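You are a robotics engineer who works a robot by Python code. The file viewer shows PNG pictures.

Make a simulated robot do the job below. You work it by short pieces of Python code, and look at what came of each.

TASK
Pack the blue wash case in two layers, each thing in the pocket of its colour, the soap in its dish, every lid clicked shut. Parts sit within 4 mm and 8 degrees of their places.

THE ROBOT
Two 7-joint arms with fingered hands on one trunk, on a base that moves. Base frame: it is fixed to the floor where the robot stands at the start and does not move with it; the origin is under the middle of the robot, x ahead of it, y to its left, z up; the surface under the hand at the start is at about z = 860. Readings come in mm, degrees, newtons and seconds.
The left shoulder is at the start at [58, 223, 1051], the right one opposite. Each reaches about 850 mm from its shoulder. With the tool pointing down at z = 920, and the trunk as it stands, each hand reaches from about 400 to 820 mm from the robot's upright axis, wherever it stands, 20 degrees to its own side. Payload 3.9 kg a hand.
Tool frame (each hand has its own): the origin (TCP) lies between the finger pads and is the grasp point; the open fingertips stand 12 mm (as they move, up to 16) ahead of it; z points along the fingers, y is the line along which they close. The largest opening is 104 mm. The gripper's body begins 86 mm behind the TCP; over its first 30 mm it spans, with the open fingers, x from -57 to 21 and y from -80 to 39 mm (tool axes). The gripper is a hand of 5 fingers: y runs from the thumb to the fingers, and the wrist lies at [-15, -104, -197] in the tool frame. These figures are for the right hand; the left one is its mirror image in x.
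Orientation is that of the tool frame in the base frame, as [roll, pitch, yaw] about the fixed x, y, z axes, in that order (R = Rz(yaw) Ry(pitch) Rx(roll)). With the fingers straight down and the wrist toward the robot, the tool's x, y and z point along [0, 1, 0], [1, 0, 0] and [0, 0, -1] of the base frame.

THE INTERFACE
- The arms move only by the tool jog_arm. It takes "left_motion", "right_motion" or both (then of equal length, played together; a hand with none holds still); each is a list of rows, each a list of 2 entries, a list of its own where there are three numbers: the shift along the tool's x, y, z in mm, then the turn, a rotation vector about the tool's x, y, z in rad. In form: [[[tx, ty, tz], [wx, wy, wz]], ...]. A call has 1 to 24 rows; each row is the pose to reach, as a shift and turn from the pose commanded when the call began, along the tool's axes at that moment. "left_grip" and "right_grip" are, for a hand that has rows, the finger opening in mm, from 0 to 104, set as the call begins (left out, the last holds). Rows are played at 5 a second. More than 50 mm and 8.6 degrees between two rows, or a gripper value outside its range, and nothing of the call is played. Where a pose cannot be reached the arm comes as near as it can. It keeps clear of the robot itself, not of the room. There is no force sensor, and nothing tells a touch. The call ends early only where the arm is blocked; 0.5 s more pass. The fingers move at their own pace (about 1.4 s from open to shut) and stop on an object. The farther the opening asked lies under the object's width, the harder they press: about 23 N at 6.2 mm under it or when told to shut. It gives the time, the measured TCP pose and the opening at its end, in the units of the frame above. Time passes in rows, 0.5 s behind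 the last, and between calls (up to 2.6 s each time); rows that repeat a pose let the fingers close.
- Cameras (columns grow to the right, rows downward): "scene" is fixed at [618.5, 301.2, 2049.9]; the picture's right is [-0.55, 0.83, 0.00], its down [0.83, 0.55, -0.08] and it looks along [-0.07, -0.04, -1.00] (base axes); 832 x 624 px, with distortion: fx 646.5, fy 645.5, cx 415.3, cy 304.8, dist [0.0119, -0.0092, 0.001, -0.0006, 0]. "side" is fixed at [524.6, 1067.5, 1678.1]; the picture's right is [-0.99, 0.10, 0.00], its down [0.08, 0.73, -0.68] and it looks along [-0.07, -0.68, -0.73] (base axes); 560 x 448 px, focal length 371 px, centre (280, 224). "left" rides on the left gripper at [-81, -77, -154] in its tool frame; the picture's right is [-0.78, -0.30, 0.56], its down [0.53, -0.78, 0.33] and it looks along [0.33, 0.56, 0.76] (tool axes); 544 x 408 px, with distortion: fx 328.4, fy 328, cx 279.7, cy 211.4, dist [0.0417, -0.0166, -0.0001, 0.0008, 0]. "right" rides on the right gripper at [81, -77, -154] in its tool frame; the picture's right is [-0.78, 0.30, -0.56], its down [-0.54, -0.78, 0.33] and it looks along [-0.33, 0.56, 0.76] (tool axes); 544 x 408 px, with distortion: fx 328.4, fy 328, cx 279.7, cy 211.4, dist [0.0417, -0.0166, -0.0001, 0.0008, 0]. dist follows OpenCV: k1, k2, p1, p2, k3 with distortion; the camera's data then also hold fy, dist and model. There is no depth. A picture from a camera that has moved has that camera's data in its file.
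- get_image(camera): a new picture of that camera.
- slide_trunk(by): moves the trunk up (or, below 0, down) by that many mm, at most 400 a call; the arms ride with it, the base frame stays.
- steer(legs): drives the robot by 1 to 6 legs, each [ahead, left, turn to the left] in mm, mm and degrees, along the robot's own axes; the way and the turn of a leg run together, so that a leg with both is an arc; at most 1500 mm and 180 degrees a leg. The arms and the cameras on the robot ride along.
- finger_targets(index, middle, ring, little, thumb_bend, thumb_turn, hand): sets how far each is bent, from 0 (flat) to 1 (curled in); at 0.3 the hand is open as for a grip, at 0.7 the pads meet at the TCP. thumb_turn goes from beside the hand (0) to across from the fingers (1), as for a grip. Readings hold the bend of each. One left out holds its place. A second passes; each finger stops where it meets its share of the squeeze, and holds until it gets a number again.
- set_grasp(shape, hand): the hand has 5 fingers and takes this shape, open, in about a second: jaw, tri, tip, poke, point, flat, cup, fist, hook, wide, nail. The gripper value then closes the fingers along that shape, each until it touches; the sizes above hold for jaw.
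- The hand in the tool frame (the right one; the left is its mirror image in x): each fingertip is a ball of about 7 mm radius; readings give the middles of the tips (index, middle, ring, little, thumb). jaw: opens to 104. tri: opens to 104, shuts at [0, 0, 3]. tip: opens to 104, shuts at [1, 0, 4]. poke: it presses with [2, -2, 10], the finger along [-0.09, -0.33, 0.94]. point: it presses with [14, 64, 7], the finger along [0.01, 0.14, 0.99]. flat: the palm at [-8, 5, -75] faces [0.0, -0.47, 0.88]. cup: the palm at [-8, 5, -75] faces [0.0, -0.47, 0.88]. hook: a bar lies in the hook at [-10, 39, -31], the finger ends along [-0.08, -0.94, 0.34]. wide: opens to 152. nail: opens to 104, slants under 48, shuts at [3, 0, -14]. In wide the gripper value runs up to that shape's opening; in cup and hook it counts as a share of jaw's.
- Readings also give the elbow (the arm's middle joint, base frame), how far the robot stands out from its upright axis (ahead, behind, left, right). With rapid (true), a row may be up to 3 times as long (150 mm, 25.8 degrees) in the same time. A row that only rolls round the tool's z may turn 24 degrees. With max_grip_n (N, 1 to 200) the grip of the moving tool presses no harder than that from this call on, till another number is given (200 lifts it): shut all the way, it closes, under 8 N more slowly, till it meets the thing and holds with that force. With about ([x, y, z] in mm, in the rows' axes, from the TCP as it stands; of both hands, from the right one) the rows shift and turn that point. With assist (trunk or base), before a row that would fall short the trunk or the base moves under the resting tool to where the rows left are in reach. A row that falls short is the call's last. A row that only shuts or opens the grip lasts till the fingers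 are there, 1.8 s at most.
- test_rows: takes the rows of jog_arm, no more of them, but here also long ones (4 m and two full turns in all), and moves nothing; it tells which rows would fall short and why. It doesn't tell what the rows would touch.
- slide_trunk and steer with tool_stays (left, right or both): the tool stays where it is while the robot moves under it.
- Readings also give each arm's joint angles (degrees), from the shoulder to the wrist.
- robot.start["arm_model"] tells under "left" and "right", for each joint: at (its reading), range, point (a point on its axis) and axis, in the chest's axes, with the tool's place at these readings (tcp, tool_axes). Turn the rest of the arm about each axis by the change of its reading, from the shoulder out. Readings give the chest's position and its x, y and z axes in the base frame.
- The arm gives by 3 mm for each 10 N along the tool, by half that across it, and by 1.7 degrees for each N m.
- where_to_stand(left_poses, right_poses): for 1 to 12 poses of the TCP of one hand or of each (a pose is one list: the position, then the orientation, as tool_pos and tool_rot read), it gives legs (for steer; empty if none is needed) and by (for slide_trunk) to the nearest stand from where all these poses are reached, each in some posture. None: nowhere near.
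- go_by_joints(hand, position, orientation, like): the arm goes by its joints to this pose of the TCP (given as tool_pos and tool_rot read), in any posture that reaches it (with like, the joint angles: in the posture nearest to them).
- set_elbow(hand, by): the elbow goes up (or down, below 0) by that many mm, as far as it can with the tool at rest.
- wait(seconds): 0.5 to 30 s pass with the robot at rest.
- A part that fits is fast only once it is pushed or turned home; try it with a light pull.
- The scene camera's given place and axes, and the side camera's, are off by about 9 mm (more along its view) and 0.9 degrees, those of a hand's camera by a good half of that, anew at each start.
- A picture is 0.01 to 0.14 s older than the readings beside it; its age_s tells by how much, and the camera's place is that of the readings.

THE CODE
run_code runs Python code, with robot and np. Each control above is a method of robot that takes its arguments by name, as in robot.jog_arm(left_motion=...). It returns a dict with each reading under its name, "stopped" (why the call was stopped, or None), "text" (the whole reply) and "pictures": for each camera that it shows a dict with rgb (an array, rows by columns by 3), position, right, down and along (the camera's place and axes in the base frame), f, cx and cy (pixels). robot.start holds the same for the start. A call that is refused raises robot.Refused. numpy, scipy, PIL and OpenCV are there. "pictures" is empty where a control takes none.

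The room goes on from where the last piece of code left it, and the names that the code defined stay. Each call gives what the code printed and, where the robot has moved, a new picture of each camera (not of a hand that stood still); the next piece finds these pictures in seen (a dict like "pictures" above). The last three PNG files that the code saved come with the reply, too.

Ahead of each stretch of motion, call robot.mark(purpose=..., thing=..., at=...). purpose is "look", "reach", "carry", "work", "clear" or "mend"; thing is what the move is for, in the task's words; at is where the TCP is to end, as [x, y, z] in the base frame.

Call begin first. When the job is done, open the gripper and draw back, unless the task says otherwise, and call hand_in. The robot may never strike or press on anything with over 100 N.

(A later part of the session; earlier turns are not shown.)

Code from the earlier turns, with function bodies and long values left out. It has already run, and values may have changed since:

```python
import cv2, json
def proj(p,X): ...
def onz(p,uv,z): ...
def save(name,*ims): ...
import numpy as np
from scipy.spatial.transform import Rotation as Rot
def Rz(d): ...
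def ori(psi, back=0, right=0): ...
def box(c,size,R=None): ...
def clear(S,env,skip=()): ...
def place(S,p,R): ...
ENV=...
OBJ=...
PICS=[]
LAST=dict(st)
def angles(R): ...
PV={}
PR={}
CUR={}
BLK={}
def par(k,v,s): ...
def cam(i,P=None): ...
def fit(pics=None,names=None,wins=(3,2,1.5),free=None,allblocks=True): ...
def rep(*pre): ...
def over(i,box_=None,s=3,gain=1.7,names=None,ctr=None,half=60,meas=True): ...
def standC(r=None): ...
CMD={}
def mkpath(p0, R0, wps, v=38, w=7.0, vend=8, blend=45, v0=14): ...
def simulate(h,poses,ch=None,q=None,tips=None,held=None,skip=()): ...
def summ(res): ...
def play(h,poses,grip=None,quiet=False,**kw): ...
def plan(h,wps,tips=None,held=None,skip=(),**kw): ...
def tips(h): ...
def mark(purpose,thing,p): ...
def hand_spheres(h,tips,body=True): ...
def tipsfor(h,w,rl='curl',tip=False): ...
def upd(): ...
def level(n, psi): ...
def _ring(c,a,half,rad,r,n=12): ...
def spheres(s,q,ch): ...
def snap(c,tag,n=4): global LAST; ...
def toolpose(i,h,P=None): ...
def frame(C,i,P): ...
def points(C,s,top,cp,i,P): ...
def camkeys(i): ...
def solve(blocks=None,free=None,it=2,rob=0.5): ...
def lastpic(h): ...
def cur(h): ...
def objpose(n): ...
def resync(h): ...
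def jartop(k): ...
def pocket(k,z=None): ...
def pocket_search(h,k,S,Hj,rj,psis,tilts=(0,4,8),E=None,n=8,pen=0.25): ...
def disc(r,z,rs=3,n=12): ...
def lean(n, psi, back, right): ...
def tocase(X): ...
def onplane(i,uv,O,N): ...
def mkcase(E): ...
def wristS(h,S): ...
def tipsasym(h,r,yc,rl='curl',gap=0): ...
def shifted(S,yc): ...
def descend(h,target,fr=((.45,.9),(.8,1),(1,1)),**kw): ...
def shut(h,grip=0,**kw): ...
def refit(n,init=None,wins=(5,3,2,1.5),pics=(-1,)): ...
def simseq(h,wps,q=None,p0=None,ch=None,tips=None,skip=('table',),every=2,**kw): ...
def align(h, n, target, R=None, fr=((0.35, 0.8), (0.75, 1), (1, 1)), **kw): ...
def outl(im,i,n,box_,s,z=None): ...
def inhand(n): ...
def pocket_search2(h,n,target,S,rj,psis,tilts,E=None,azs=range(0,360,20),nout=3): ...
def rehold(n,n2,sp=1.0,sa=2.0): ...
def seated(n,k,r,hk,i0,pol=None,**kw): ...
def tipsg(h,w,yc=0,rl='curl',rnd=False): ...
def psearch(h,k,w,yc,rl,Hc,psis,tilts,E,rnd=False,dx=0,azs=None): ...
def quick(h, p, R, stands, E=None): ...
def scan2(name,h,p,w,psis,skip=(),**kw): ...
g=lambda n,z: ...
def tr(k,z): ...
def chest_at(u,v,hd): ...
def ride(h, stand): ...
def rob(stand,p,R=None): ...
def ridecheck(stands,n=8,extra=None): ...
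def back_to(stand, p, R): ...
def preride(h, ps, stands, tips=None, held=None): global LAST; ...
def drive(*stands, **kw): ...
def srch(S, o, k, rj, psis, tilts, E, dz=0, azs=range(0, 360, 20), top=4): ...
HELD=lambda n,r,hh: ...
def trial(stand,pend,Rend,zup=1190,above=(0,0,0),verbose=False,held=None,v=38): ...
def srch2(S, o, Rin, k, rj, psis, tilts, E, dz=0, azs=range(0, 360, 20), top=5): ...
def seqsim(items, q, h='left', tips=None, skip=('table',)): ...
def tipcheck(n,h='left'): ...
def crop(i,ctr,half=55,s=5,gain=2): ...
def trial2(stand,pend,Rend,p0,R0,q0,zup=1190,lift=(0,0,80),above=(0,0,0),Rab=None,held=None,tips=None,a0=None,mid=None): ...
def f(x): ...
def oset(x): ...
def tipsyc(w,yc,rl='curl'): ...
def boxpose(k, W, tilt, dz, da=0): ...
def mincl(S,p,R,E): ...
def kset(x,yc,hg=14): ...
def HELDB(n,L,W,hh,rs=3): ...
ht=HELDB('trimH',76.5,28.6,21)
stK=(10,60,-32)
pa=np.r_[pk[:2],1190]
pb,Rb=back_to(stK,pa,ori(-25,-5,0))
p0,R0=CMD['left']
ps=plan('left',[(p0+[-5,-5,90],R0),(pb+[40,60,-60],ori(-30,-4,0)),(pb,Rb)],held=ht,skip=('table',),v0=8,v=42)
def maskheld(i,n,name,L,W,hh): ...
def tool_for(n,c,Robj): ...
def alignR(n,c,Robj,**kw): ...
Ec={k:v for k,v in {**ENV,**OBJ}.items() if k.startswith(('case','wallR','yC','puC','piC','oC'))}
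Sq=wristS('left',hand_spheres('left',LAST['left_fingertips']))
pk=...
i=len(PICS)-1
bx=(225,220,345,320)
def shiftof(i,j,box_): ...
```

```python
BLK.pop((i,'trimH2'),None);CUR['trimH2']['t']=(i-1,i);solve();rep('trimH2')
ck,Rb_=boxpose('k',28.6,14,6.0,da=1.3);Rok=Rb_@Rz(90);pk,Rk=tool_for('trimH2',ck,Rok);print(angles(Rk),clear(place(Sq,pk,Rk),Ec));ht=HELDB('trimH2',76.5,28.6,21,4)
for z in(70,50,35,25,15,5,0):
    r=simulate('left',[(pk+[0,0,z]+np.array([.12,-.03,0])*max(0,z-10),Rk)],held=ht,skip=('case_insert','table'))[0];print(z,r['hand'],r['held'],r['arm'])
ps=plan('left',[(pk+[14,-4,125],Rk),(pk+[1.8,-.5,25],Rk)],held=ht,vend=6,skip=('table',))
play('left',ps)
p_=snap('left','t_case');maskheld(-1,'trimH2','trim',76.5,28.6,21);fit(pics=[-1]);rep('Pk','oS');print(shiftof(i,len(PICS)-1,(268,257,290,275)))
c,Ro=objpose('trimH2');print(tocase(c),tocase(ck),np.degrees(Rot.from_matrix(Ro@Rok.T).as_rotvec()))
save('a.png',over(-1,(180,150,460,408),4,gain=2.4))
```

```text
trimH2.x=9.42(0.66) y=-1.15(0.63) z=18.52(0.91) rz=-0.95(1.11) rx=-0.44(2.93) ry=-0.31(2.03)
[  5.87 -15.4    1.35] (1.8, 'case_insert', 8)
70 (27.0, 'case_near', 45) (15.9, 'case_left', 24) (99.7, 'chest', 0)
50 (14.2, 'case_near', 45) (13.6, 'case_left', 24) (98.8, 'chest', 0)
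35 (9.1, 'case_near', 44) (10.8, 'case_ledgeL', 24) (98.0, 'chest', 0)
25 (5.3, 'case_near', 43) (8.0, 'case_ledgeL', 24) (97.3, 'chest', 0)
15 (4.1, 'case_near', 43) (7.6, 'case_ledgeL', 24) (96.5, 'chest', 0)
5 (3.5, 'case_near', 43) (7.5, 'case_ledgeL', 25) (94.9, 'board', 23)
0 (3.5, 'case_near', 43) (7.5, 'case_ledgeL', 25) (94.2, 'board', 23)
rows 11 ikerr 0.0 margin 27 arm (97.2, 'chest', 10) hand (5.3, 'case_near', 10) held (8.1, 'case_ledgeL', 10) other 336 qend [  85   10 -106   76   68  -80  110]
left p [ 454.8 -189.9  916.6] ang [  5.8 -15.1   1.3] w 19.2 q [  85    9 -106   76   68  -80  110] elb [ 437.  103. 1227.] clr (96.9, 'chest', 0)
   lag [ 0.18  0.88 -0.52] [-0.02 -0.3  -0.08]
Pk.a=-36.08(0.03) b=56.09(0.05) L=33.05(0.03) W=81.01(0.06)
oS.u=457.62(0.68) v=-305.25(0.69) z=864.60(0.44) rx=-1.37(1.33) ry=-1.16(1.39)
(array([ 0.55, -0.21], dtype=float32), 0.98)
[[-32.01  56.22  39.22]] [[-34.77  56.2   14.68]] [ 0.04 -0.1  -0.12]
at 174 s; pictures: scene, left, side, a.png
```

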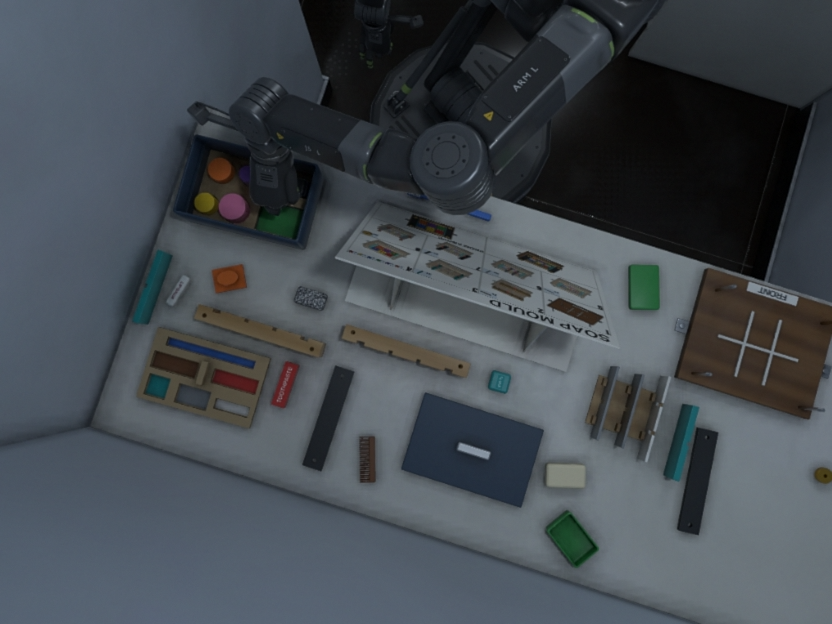

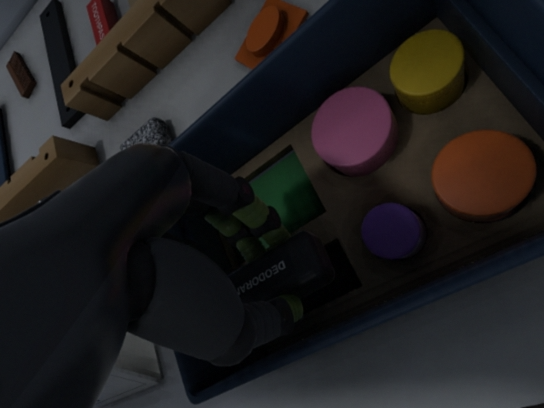

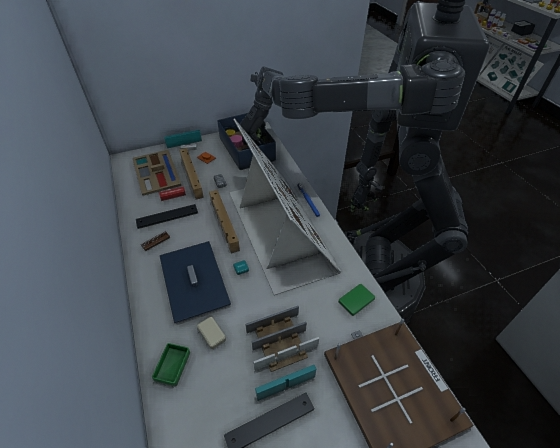

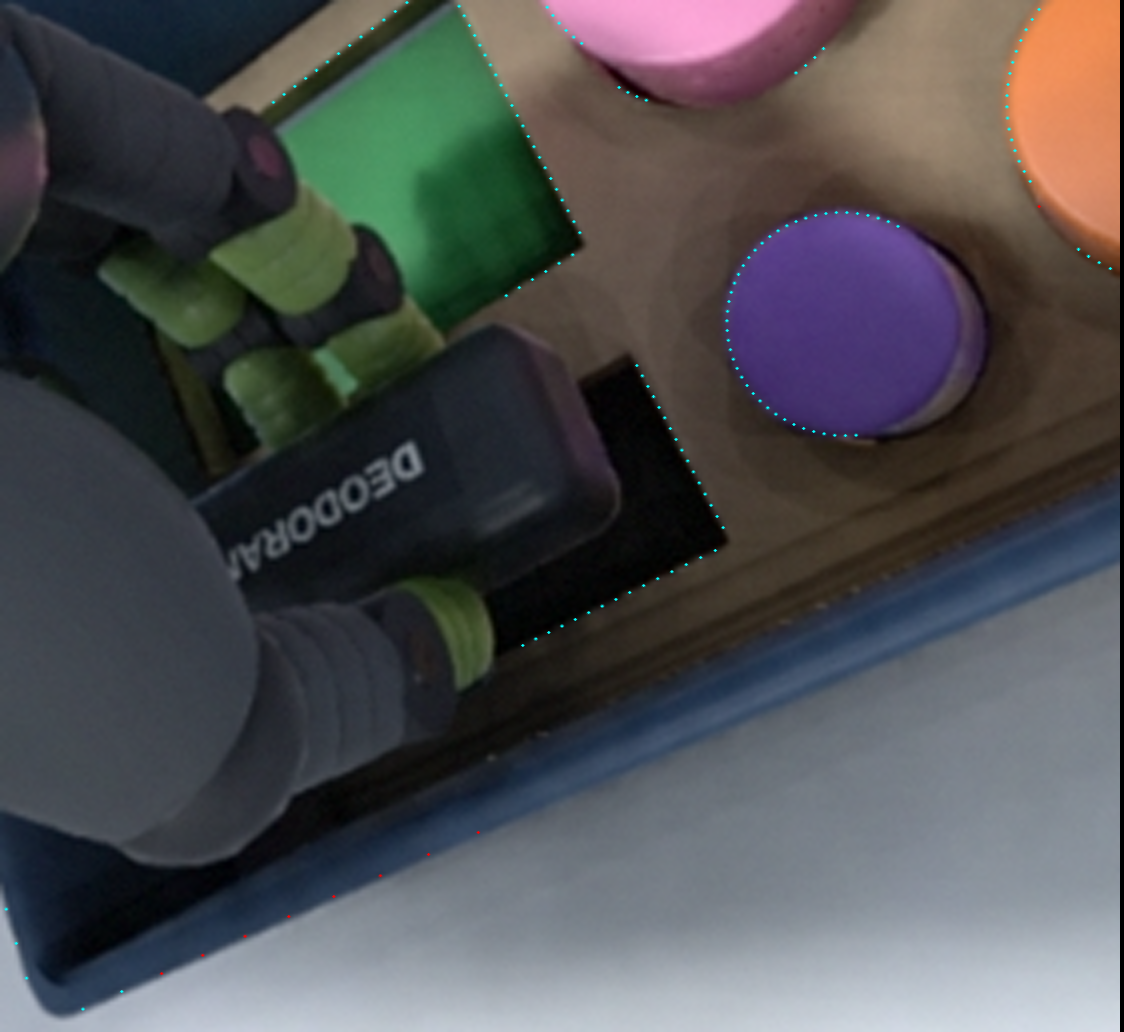

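```python
ck,Rb_=boxpose('k',28.6,14,5.0,da=1.0);pk,Rk=tool_for('trimH2',ck,Rok);print([clear(place(Sq,pk,Rk),{k:Ec[k]})[0::2] for k in('case_near','case_insert','case_left')])
alignR('trimH2',ck,Rok,fr=((.35,.6),(.67,.95),(.88,1),(1,1)));tips('left')
p_=snap('left','t_in');maskheld(-1,'trimH2','trim',76.5,28.6,21);fit(pics=[-1]);print(shiftof(i,len(PICS)-1,(268,257,290,275)))
c,Ro=objpose('trimH2');print(tocase(c),tocase(ck),np.degrees(Rot.from_matrix(Ro@Rok.T).as_rotvec()))
pc,Rc=cur('left');print([[clear(place(S_,pc,Rc),{k:Ec[k]})[0::2] for k in('case_near','case_insert','case_left')] for S_ in(Sq,hand_spheres('left',tipsfor('left',33)))])
save('a.png',over(-1,(180,190,400,408),4,gain=2.8))
```

```text
[(3.1, 43), (0.8, 8), (8.0, 30)]
d [ -2.97  -0.16 -25.56] [-0.04  0.1   0.12]
left p [ 451.7 -190.4  892.8] ang [  5.9 -15.6   1.3] w 19.3 q [  82    8 -106   74   66  -79  110] elb [ 432.  100. 1209.] clr (94.5, 'chest', 0)
   lag [0.1  0.57 1.25] [-0.04  0.09 -0.09]
left bend [0.62, 0.62, 1.0, 1.0, 0.59, 1.0] tips [[-8.9, 17.7, 4.8], [8.9, 18.2, 3.9], [25.2, -5.2, -64.8], [37.5, -5.3, -70.2], [-0.6, -21.2, 3.7]] w 19.3
(array([0.55, 0.08], dtype=float32), 0.99)
[[-34.93  55.32  15.01]] [[-34.95  56.22  13.62]] [-0.06  0.38 -0.09]
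[[(3.3, 43), (2.1, 8), (9.0, 30)], [(-0.6, 43), (1.0, 8), (9.1, 30)]]
at 175 s; pictures: scene, left, side, a.png
```

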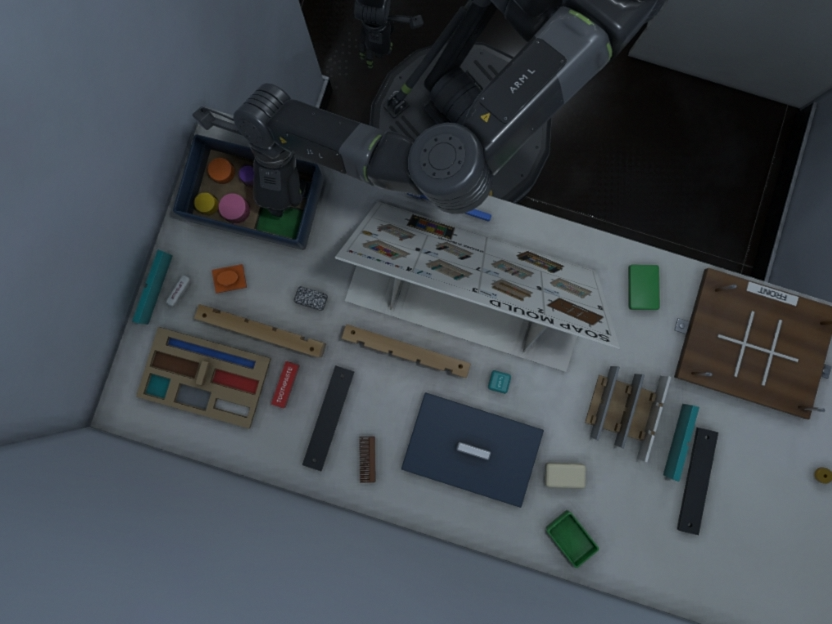

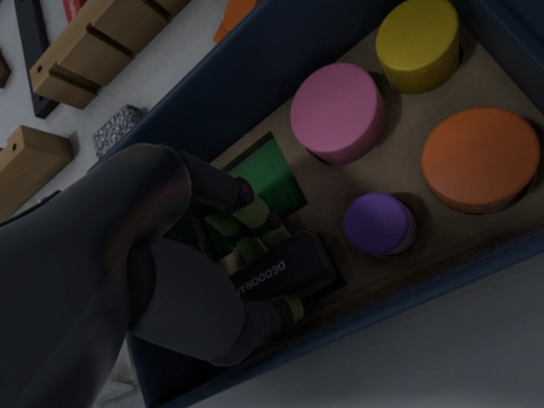

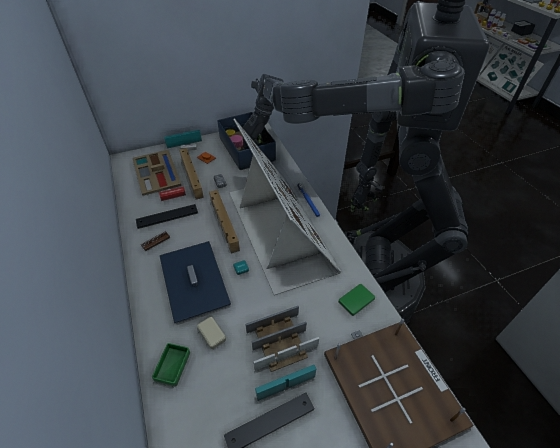

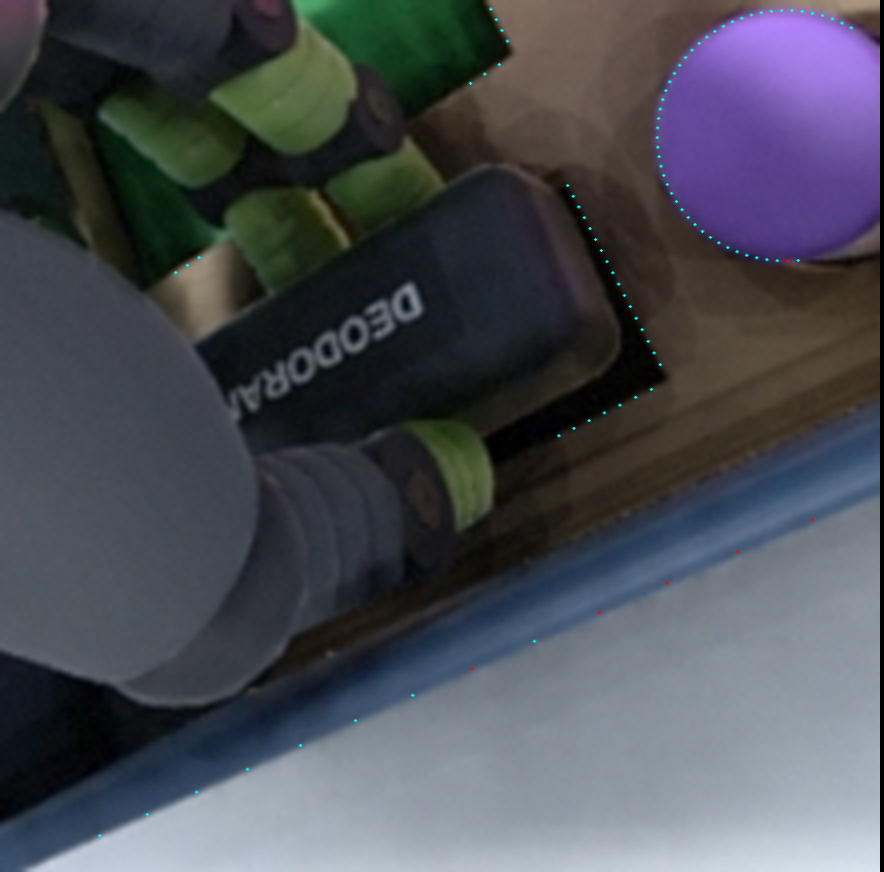

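```python
print({n:CUR[n] for n in('dish','soap','glid')});print([n for n in CUR if n.startswith(('dish','soap','glid'))])
save('a.png',over(79,(165,0,365,175),6,gain=2.4,names=[]))
save('b.png',over(80,(165,0,365,175),6,gain=2.4))
j=[k for k in range(len(PICS)) if PICS[k]['cam']=='scene'][-1];print(j,[k for k in range(len(PICS)) if (k,'glid') in BLK])
save('c.png',over(j,(535,450,615,575),7,gain=2,names=[]),over(j,(610,250,680,325),10,gain=2,names=[]))
```

```text
{'dish': {'u': 'dish.u', 'v': 'dish.v', 'yaw': 'dish.yaw', 'L': 'dish.L', 'W': 'dish.W', 'z0': 'T.z', 'z1': ('T.z', 'dish.h'), 'rho': 1, 'cr': 5, 'own': ('dish',)}, 'soap': {'u': 'soap.u', 'v': 'soap.v', 'yaw': 'soap.yaw', 'L': 'soap.L', 'W': 'soap.W', 'z0': 'T.z', 'z1': ('T.z', 'soap.h'), 'rho': 3, 'cr': 6, 'own': ('soap',), 'sig': 1.0}, 'glid': {'u': 'glid.u', 'v': 'glid.v', 'yaw': 'glid.yaw', 'L': 'glid.L', 'W': 'glid.W', 'z0': ('T.z', 'glid.z0'), 'z1': ('T.z', 'glid.h'), 'rho': 'glid.rho', 'cr': 5, 'own': ('glid',), 'lw': 0.3}}
['glid', 'soap', 'dish']
76 [1, 5, 7, 8, 9, 14, 42, 45, 46, 47, 48, 58, 60, 76]
at 175 s; pictures: a.png, b.png, c.png
```

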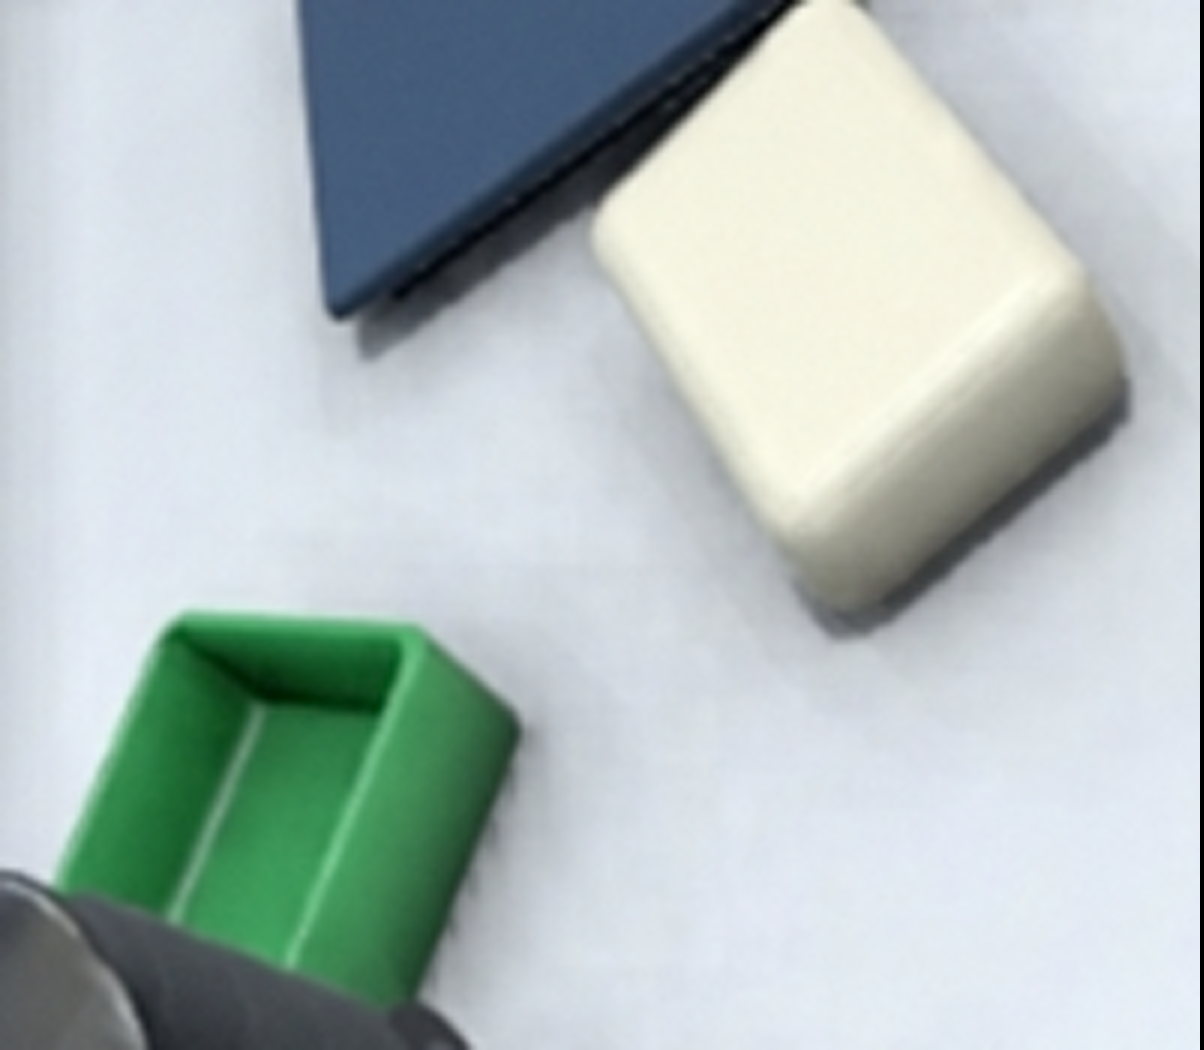

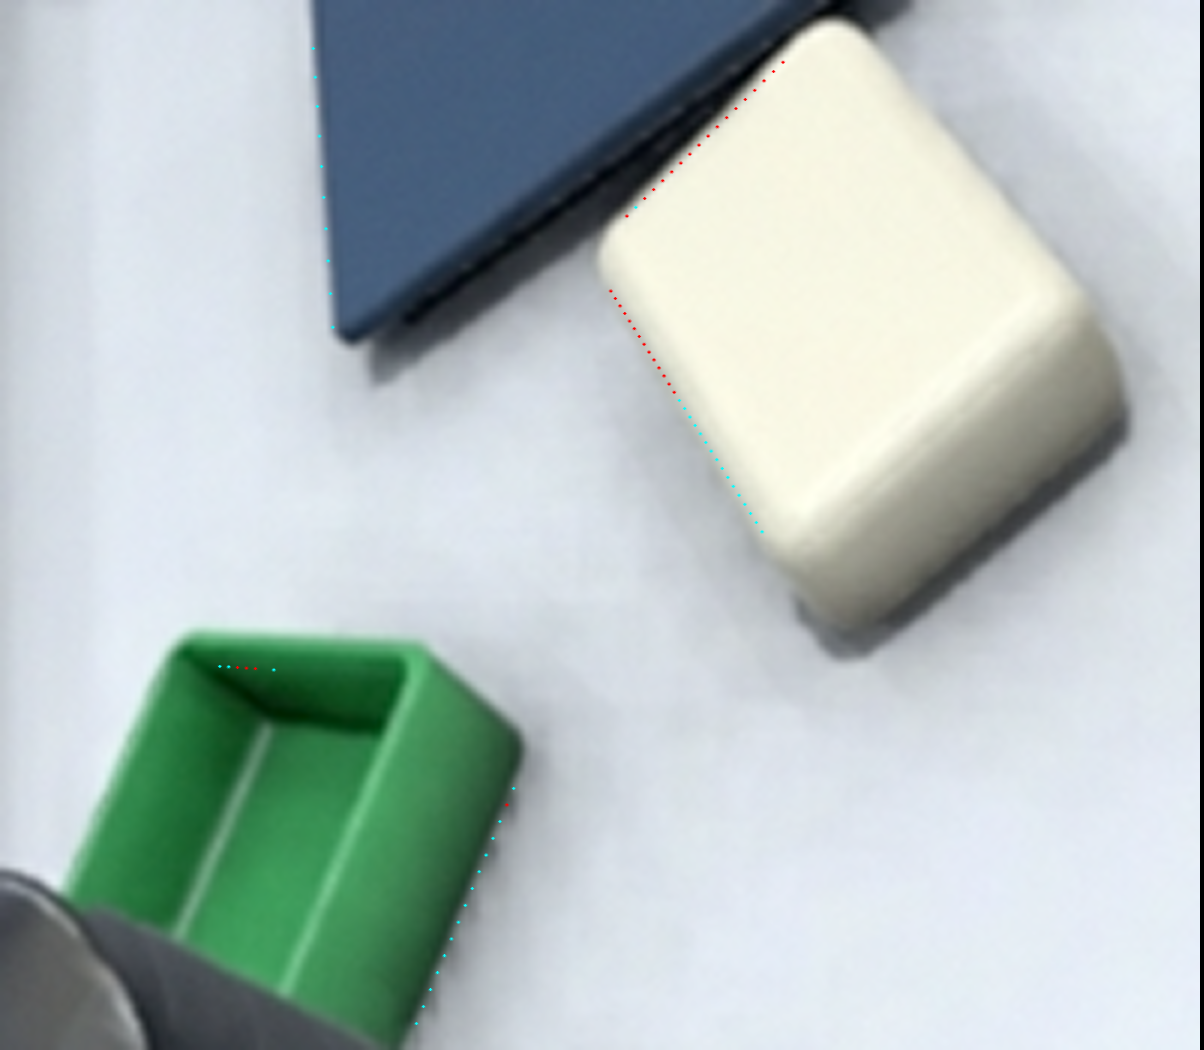

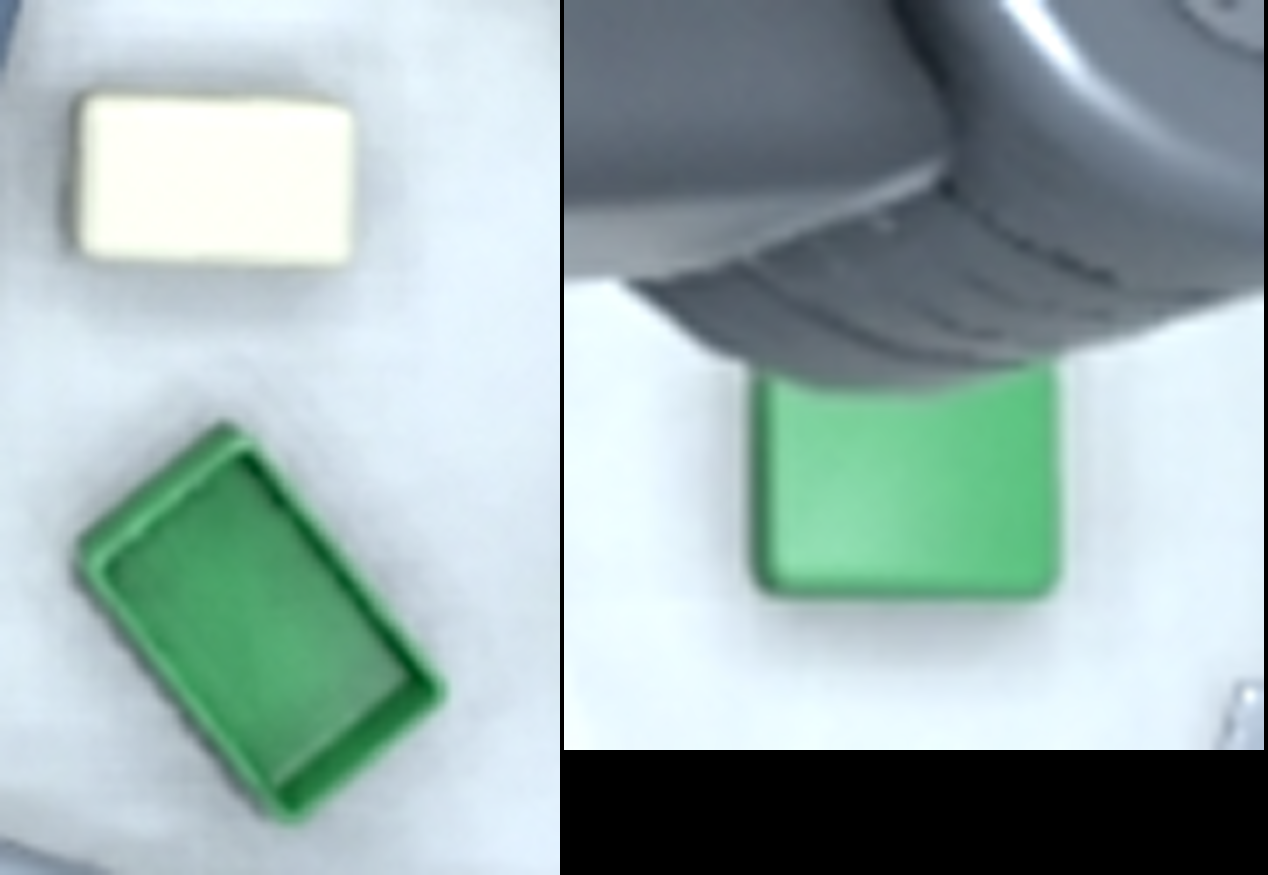

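```python
c_=cam(79);q=lambda x,y:np.array([(x+.5)/6-.5+165,(y+.5)/6-.5])
b=onz(c_,q(518,733),PV['T.z'])[0];print(b)
for hh in(20,24,28):print(hh,onz(c_,q(412,630),PV['T.z']+hh)[0],onz(c_,q(180,617),PV['T.z']+hh)[0])
ii=sorted({k[0] for k in BLK if k[1] in('dish','soap')});print(ii)
for k in list(BLK):
    if k[1] in('dish','soap'):BLK.pop(k)
for k,x,sd in(('dish.h',25,4),('dish.L',54.5,1.5),('dish.W',82.5,1.5),('dish.u',896,3),('dish.v',482,3),('soap.h',22,3)):PV[k]=x;PR[k]=(x,sd)
CUR['dish'].update(lw=0.15,cr=3,rho=1.0);CUR['soap'].update(rho=par('soap.rho',4.5,1),cr=5,sig=.35,lw=0.0,pol=(1,1,-2))
for i_ in ii:PICS[i_]['env']=dict(PICS[i_]['env'])
fit(pics=ii,names=['dish','soap'],wins=(5,3,2,1.5),free=lambda k:k.startswith(('dish','soap')),allblocks=False);rep('dish','soap')
save('b.png',over(80,(165,0,365,175),5,gain=2.4),over(j,(535,450,615,575),7,gain=2))
```

```text
[854.11 469.73 860.16]
20 [854.53 466.37 880.16] [892.76 440.18 880.16]
24 [851.62 471.05 884.16] [888.83 445.55 884.16]
28 [848.7  475.73 888.16] [884.89 450.93 888.16]
[0, 1, 3, 5, 6, 7, 8, 9, 10, 11, 14, 42, 43, 45, 58, 59, 60, 61, 62, 63, 64, 65, 66, 67, 68, 69, 70, 76, 77, 78, 79, 80]
dish.u=896.05(0.06) v=483.10(0.05) yaw=-34.69(0.11) L=52.65(0.11) W=80.45(0.13) h=21.93(0.12)
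soap.u=794.79(0.05) v=442.26(0.06) yaw=15.00(0.15) L=40.90(0.17) W=69.05(0.24) h=21.81(0.31) rho=6.27(0.59)
at 175 s; pictures: b.png
```

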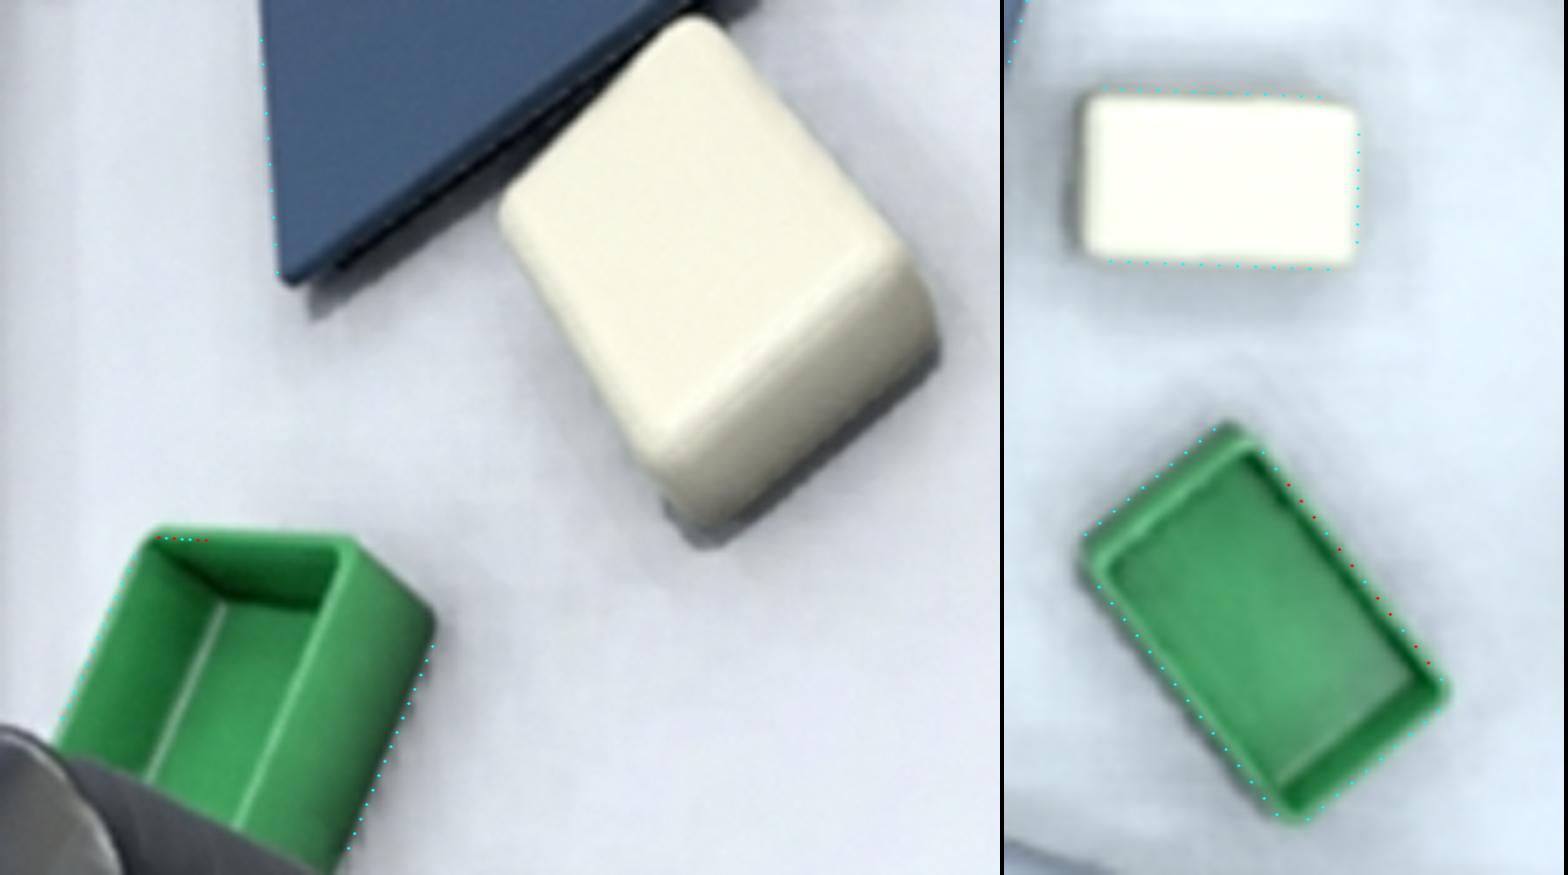

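```python
for k in list(BLK):
    if k[1]=='dish':BLK.pop(k)
for k,x,sd in(('dish.h',23,2),('dish.L',54.3,.4),('dish.W',82.4,.4)):PV[k]=x;PR[k]=(x,sd)
CUR['dish'].update(pol=(-1,0.2,-.6));fit(pics=ii,names=['dish'],wins=(3,2,1.5),free=lambda k:k.startswith('dish'),allblocks=False);rep('dish');upd()
zT=PV['T.z'];pS=np.array([PV['soap.u'],PV['soap.v'],zT+19]);RS=ori(PV['soap.yaw']);pD=np.array([PV['dish.u'],PV['dish.v'],zT+31]);RD=ori(PV['dish.yaw']);pG=np.array([PV['glid.u'],PV['glid.v'],zT+12]);RG=ori(PV['glid.yaw']-90)
for nm,p,R,w in(('soap',pS,RS,52),('dish',pD,RD,52),('dish',pD,RD,66),('glid',pG,RG,66)):print(nm,clear(place(wristS('left',hand_spheres('left',tipsfor('left',w))),p,R),{**ENV,**OBJ},('table',nm)))
G3=[(u,v,hd) for u in range(40,261,20) for v in range(120,601,40) for hd in range(-60,11,10)]
s1,s2,s3=[quick('left',p,R,G3) for p,R in((pS,RS),(pD,RD),(pG,RG))];sc=np.minimum(np.minimum(s1,s2),s3);jj=np.argsort(-sc)[:12];print([(G3[k],round(sc[k])) for k in jj])
pc,Rc=cur('left');q0=np.array(LAST['left_joint angles']);a0=standC();T52=tipsfor('left',54);res=[]
for k in jj.tolist()+np.argsort(-sc)[12:40].tolist():
    st_=G3[k];pa=np.r_[pS[:2],1190]+[-50,0,0];Ra=ori(5,-3,0);pb,Rb=back_to(st_,pa,Ra)
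    A=mkpath(pc,Rc,[(pc+[15,0,100],Rc),(pb,Rb)]);B=mkpath(pa,Ra,[(pS+[0,0,100],RS),(pS,RS)]);C=mkpath(pS,RS,[(pS+[0,0,70],RS),(pD+[0,0,60],RD),(pD,RD)])
    D=mkpath(pD,RD,[(pD+[-20,0,120],RD),(pG+[60,30,150],ori(-65)),(pG+[0,0,80],RG),(pG,RG)]);F_=mkpath(pG,RG,[(pG+[0,0,90],RG),(pG+[120,30,130],ori(-65)),(pD+[-20,0,90],RD),(pD,RD)])
    o,q=seqsim([(a0,A),(st_,B),(st_,C),(st_,D),(st_,F_)],q0,tips=T52,skip=('table','soap','dish','glid','case'));res.append((min(min(x[2][0],3*x[1]) for x in o)-10*max(x[0] for x in o),st_,o))
res.sort(key=lambda x:-x[0])
for r in res[:5]:print(r)
```

```text
dish.u=897.50(0.05) v=482.44(0.05) yaw=-34.48(0.11) L=55.89(0.09) W=81.88(0.12) h=18.29(0.13)
soap (11.1, 'dish', 15)
dish (12.9, 'wallB', 46)
dish (10.9, 'wallB', 13)
glid (29.5, 'board', 15)
[((260, 240, -60), 71), ((220, 240, -60), 71), ((200, 200, -60), 71), ((200, 160, -60), 71), ((240, 560, -20), 71), ((260, 120, -50), 71), ((240, 200, -50), 71), ((240, 200, -60), 71), ((220, 200, -60), 71), ((200, 120, -60), 71), ((220, 160, -50), 71), ((220, 160, -60), 71)]
(np.float64(12.0), (220, 600, -30), [(np.float64(0.0), 30, (95.5, 'board'), 36.4, [109, 36, -93, 96, 77, -78, 63]), (np.float64(0.0), 31, (57.6, 'board'), 23.2, [81, 18, -110, 72, 51, -77, 114]), (np.float64(0.0), 34, (58.1, 'board'), 12.9, [82, 32, -110, 62, 68, -34, 44]), (np.float64(0.0), 4, (92.6, 'wallB'), 15.1, [73, 35, -116, 128, 33, -40, 37]), (np.float64(0.0), 7, (90.3, 'wallB'), 12.9, [84, 31, -115, 62, 70, -32, 46])])
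(np.float64(9.0), (240, 560, -20), [(np.float64(0.0), 30, (95.6, 'board'), 36.5, [108, 30, -91, 96, 78, -77, 60]), (np.float64(0.0), 32, (57.7, 'board'), 23.2, [80, 12, -111, 74, 49, -76, 112]), (np.float64(0.0), 35, (58.2, 'board'), 12.9, [81, 25, -109, 61, 70, -34, 38]), (np.float64(0.0), 3, (91.8, 'chest'), 15.1, [73, 32, -118, 130, 36, -39, 29]), (np.float64(0.0), 6, (90.5, 'wallB'), 12.9, [84, 24, -115, 61, 73, -31, 40])])
(np.float64(9.0), (260, 520, -10), [(np.float64(0.0), 30, (95.7, 'board'), 36.6, [107, 25, -89, 97, 79, -75, 57]), (np.float64(0.0), 29, (58.0, 'board'), 23.2, [80, 6, -111, 75, 48, -75, 110]), (np.float64(0.0), 30, (58.5, 'board'), 12.9, [81, 17, -108, 58, 74, -33, 30]), (np.float64(0.0), 3, (80.2, 'chest'), 15.1, [73, 30, -119, 131, 41, -38, 18]), (np.float64(0.0), 5, (80.1, 'chest'), 12.9, [84, 16, -115, 58, 78, -30, 32])])
(np.float64(6.0), (180, 600, -40), [(np.float64(0.0), 29, (95.8, 'board'), 25.1, [111, 49, -95, 98, 76, -79, 61]), (np.float64(0.0), 31, (57.6, 'board'), 23.2, [81, 31, -110, 75, 51, -76, 114]), (np.float64(0.0), 35, (58.1, 'board'), 12.9, [81, 45, -110, 63, 71, -32, 42]), (np.float64(0.0), 2, (92.6, 'wallB'), 15.1, [72, 49, -115, 130, 32, -37, 36]), (np.float64(0.0), 5, (90.3, 'wallB'), 12.9, [84, 44, -116, 63, 73, -30, 43])])
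(np.float64(6.0), (200, 560, -30), [(np.float64(0.0), 30, (95.7, 'board'), 36.5, [109, 42, -93, 98, 78, -77, 59]), (np.float64(0.0), 32, (57.7, 'board'), 23.2, [81, 24, -110, 76, 49, -75, 112]), (np.float64(0.0), 36, (58.2, 'board'), 12.9, [81, 36, -109, 61, 73, -32, 36]), (np.float64(0.0), 2, (91.5, 'wallL'), 15.1, [72, 45, -116, 131, 36, -37, 28]), (np.float64(0.0), 4, (90.9, 'wallB'), 12.9, [84, 36, -114, 61, 75, -30, 38])])
at 175 s; pictures: none, as the robot has not moved
```

```python
print(ENV['rack'],ENV['pin1'],ENV['pin2'],ENV['mould'],ENV['tealL'])
for k in list(BLK):
    if k[1]=='dish':BLK.pop(k)
for k,x,sd in(('dish.h',22.5,1),('dish.L',54.3,.4),('dish.W',82.4,.4),('dish.u',896.3,2),('dish.v',482.8,2)):PV[k]=x;PR[k]=(x,sd)
upd();res=[]
for st_ in[(u,v,hd) for u in(140,180,220,260) for v in(440,520,560,600,640) for hd in(-40,-30,-20,-10,0)]:
    pa=np.r_[pS[:2],1190]+[-50,0,0];Ra=ori(5,-3,0);pb,Rb=back_to(st_,pa,Ra)
    if quick('left',pD,RD,[st_])[0]<30 or quick('left',pG,RG,[st_])[0]<30:continue
    A=mkpath(pc,Rc,[(pc+[15,0,100],Rc),(pb,Rb)]);B=mkpath(pa,Ra,[(pS+[0,0,100],RS),(pS,RS)]);C=mkpath(pS,RS,[(pS+[0,0,70],RS),(pD+[0,0,60],RD),(pD,RD)])
    D=mkpath(pD,RD,[(pD+[-20,0,70],RD),(pG+[170,10,80],RG),(pG+[0,0,50],RG),(pG,RG)]);F_=mkpath(pG,RG,[(pG+[0,0,50],RG),(pG+[170,10,85],RG),(pD+[-20,0,70],RD),(pD,RD)])
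    o,q=seqsim([(a0,A),(st_,B),(st_,C),(st_,D),(st_,F_)],q0,tips=T52,skip=('table','soap','dish','glid','case','wallB'));res.append((min(min(x[2][0],3*x[1]) for x in o)-10*max(x[0] for x in o),st_,o))
res.sort(key=lambda x:-x[0])
for r in res[:6]:print(r)
```

```text
('box', array([645., 513., 882.]), array([82.5, 64. , 22. ]), array([[1., 0., 0.],
       [0., 1., 0.],
       [0., 0., 1.]])) ('cyl', array([545. , 612. , 912.5]), 4, 32.5) ('cyl', array([385. , 612. , 912.5]), 4, 32.5) ('box', array([465., 730., 872.]), array([107.5, 145. ,  12. ]), array([[1., 0., 0.],
       [0., 1., 0.],
       [0., 0., 1.]])) ('box', array([680., 620., 882.]), array([66.,  7., 22.]), array([[1., 0., 0.],
       [0., 1., 0.],
       [0., 0., 1.]]))
(np.float64(57.8), (260, 640, -20), [(np.float64(0.0), 30, (95.6, 'board'), 36.5, [108, 16, -91, 87, 77, -78, 64]), (np.float64(0.0), 20, (57.8, 'board'), 23.2, [79, -3, -111, 58, 54, -76, 110]), (np.float64(0.0), 21, (58.3, 'board'), 23.5, [80, 13, -108, 53, 69, -37, 43]), (np.float64(0.0), 20, (93.6, 'pin1'), 28.5, [72, 16, -113, 120, 40, -42, 34]), (np.float64(0.0), 20, (90.3, 'wallB'), 30.6, [85, 11, -119, 53, 76, -32, 45])])
(np.float64(54.0), (220, 600, -20), [(np.float64(0.0), 30, (95.6, 'board'), 36.5, [107, 22, -91, 86, 78, -75, 57]), (np.float64(0.0), 26, (58.5, 'board'), 23.2, [79, 3, -110, 59, 53, -73, 106]), (np.float64(0.0), 27, (59.0, 'board'), 23.5, [78, 15, -103, 45, 77, -35, 27]), (np.float64(0.0), 18, (93.5, 'wallB'), 28.5, [71, 28, -111, 122, 46, -40, 20]), (np.float64(0.0), 18, (89.5, 'wallB'), 30.6, [82, 14, -115, 45, 86, -31, 28])])
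(np.float64(51.0), (220, 640, -30), [(np.float64(0.0), 30, (95.8, 'board'), 36.6, [108, 29, -93, 89, 76, -78, 63]), (np.float64(0.0), 31, (57.8, 'board'), 23.2, [80, 10, -110, 62, 53, -76, 111]), (np.float64(0.0), 34, (58.3, 'board'), 23.5, [80, 25, -108, 55, 70, -36, 42]), (np.float64(0.0), 17, (94.1, 'pin1'), 28.5, [71, 29, -111, 122, 39, -41, 34]), (np.float64(0.0), 18, (90.3, 'wallB'), 30.6, [85, 24, -119, 55, 76, -31, 45])])
(np.float64(48.0), (180, 600, -30), [(np.float64(0.0), 30, (95.6, 'board'), 36.5, [108, 35, -93, 88, 77, -76, 56]), (np.float64(0.0), 35, (58.4, 'board'), 23.2, [80, 16, -109, 62, 52, -72, 107]), (np.float64(0.0), 38, (58.9, 'board'), 23.5, [78, 27, -103, 46, 79, -34, 25]), (np.float64(0.0), 16, (93.3, 'wallB'), 28.5, [70, 40, -109, 124, 46, -38, 20]), (np.float64(0.0), 16, (89.4, 'wallB'), 30.6, [82, 26, -114, 46, 87, -30, 26])])
(np.float64(45.0), (180, 640, -40), [(np.float64(0.0), 30, (95.6, 'board'), 36.5, [109, 42, -95, 91, 76, -79, 61]), (np.float64(0.0), 32, (57.7, 'board'), 23.2, [80, 24, -109, 66, 53, -75, 112]), (np.float64(0.0), 36, (58.2, 'board'), 23.5, [80, 38, -108, 56, 72, -34, 40]), (np.float64(0.0), 15, (94.2, 'wallB'), 28.5, [70, 43, -110, 125, 37, -39, 33]), (np.float64(0.0), 15, (90.3, 'wallB'), 30.6, [85, 37, -118, 56, 78, -30, 42])])
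(np.float64(42.0), (140, 600, -40), [(np.float64(0.0), 30, (95.7, 'board'), 25.5, [109, 48, -95, 89, 77, -77, 54]), (np.float64(0.0), 36, (58.4, 'board'), 23.2, [80, 30, -109, 65, 52, -71, 107]), (np.float64(0.0), 38, (58.9, 'board'), 23.5, [77, 39, -103, 47, 83, -33, 22]), (np.float64(0.0), 14, (93.2, 'wallB'), 28.5, [69, 54, -108, 126, 46, -34, 19]), (np.float64(0.0), 14, (89.5, 'wallB'), 30.6, [81, 39, -112, 47, 90, -29, 22])])
at 175 s; pictures: none, as the robot has not moved
```

```python
stS=(220,610,-22);pa=np.r_[pS[:2],1190]+[-50,0,0];pb,Rb=back_to(stS,pa,ori(5,-3,0));print(pb,angles(Rb))
p0,R0=CMD['left'];p1=p0+Rz(3.2)@[0.4,0.9,-1.0]
T33=tipsfor('left',31);ps=[(p1+[0.5,0,0],R0),(p1+[1.2,0,0],R0),(p1+[1.5,0,0],R0)]+mkpath(p1+[1.5,0,0],R0,[(p1+[22,-6,100],R0),(pb,Rb)],v0=8,blend=35,v=42)
r=simulate('left',ps,tips=T33,skip=('table',));summ(r);print([x['hand'][:2] for x in r[:8]])
preride('left',ps,[stS])
play('left',[(p1,R0)],quiet=True)
mark('clear','deodorant',pb)
play('left',ps,grip=33);tips('left')
p_=snap('left','t_done');fit(pics=[-1])
p_=snap('scene','t_done');fit(pics=[-1]);rep('case')
save('a.png',over(-1,(165,120,335,260),6,gain=2))
```

```text
[ 495.67 -197.48 1190.  ] [-5.16 -3.    0.  ]
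rows 16 ikerr 0.0 margin 30 arm (93.7, 'board', 0) hand (-0.6, 'case_insert', 0) held (999, '', 0) other 336 qend [107  23 -91  86  77 -76  59]
[(-0.6, 'case_insert'), (-0.6, 'case_insert'), (-0.6, 'case_insert'), (2.7, 'case_near'), (7.0, 'case_near'), (23.8, 'case_near'), (53.7, 'case_far'), (78.4, 'case_far')]
ride [(53.2, 'board', 45, np.float64(0.38))]
left p [ 494.8 -196.7 1190.1] ang [-5.2 -2.6 -0.1] w 33.5 q [107  23 -92  87  77 -76  60] elb [ 451.  184. 1351.] clr (115.1, 'chest', 0)
   lag [-0.92  0.79  0.1 ] [-0.16 -0.35 -0.09]
left bend [0.57, 0.58, 0.95, 0.96, 0.56, 1.0] tips [[-8.6, 23.1, 4.1], [8.5, 22.3, 4.3], [25.9, -7.3, -54.8], [37.6, -7.9, -61.0], [-0.3, -25.0, 2.8]] w 33.5
case.u=483.56(0.12) v=-235.33(0.11) yaw=3.19(0.02) L=141.40(0.07) W=221.37(0.10) h=79.06(0.08) zi=14.37(0.08) zf=4.00(2.00)
at 179 s; pictures: scene, left, side, a.png
```

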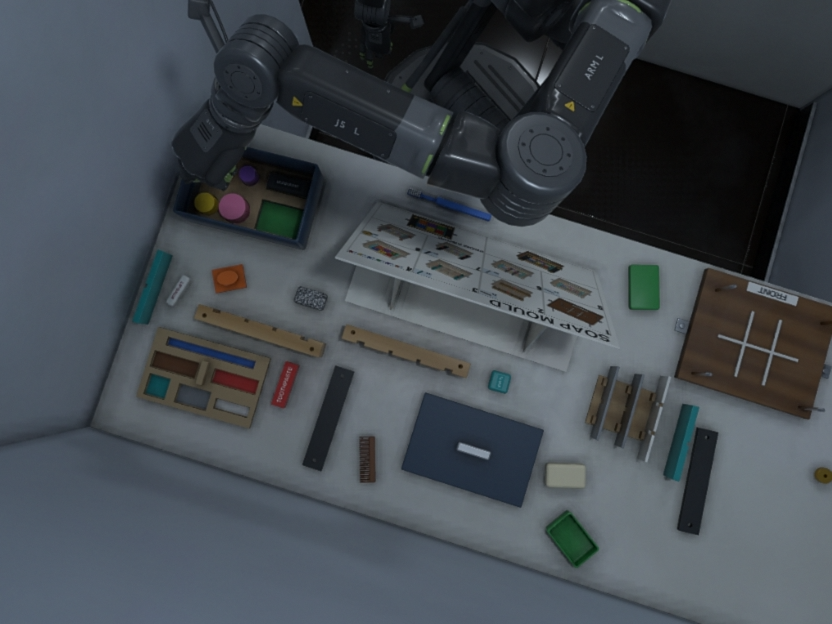

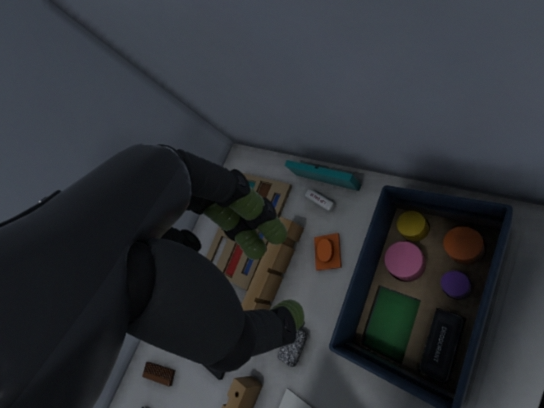

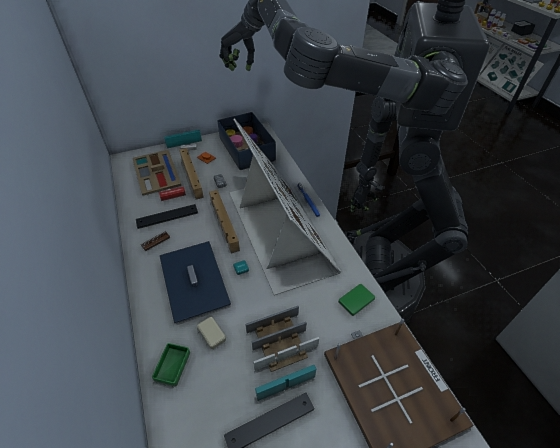

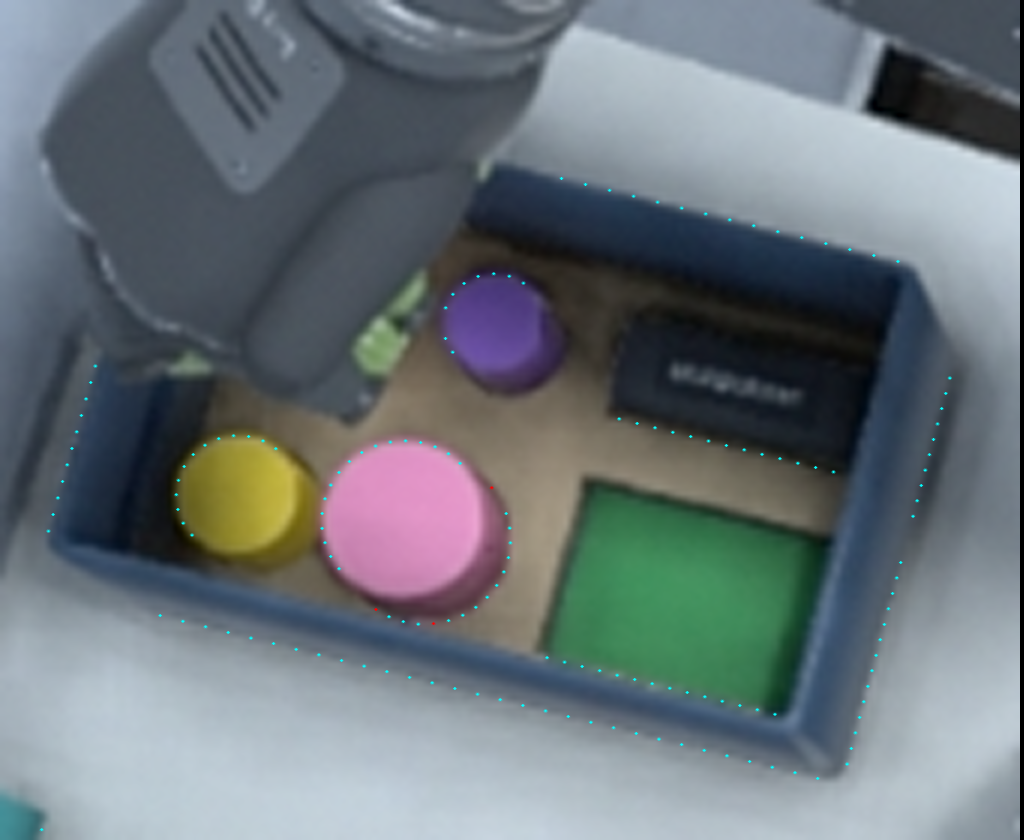

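```python
def dots(im,i,P,box_,s,col=(255,255,0)):
    for q in proj(cam(i%len(PICS)),np.array(P,float)):cv2.circle(im,(int(((q[0]-box_[0]+.5)*s-.5)*16),int(((q[1]-box_[1]+.5)*s-.5)*16)),22,col,-1,cv2.LINE_AA,4)
    return im
def rectP(c,Rm,L,W,z,n=10): return [np.array(c)+Rm@[x,y,z] for t in np.linspace(-.5,.5,n) for x,y in((t*L,W/2),(t*L,-W/2),(L/2,t*W),(-L/2,t*W))]
ck=pocket('k',zT+5.2);Rm=Rz(PV['case.yaw']);P=rectP(ck,Rm,28.6-3,76.5-3,21.2-1.4)+[ck+[0,0,21.2]]
b1=(400,290,490,400);b2=(255,160,325,215)
save('a.png',dots(over(-2,b1,8,gain=4.5,names=[]),-2,P,b1,8),dots(over(-1,b2,12,gain=3.5,names=[]),-1,P,b2,12))
```

```text
at 179 s; pictures: a.png
```

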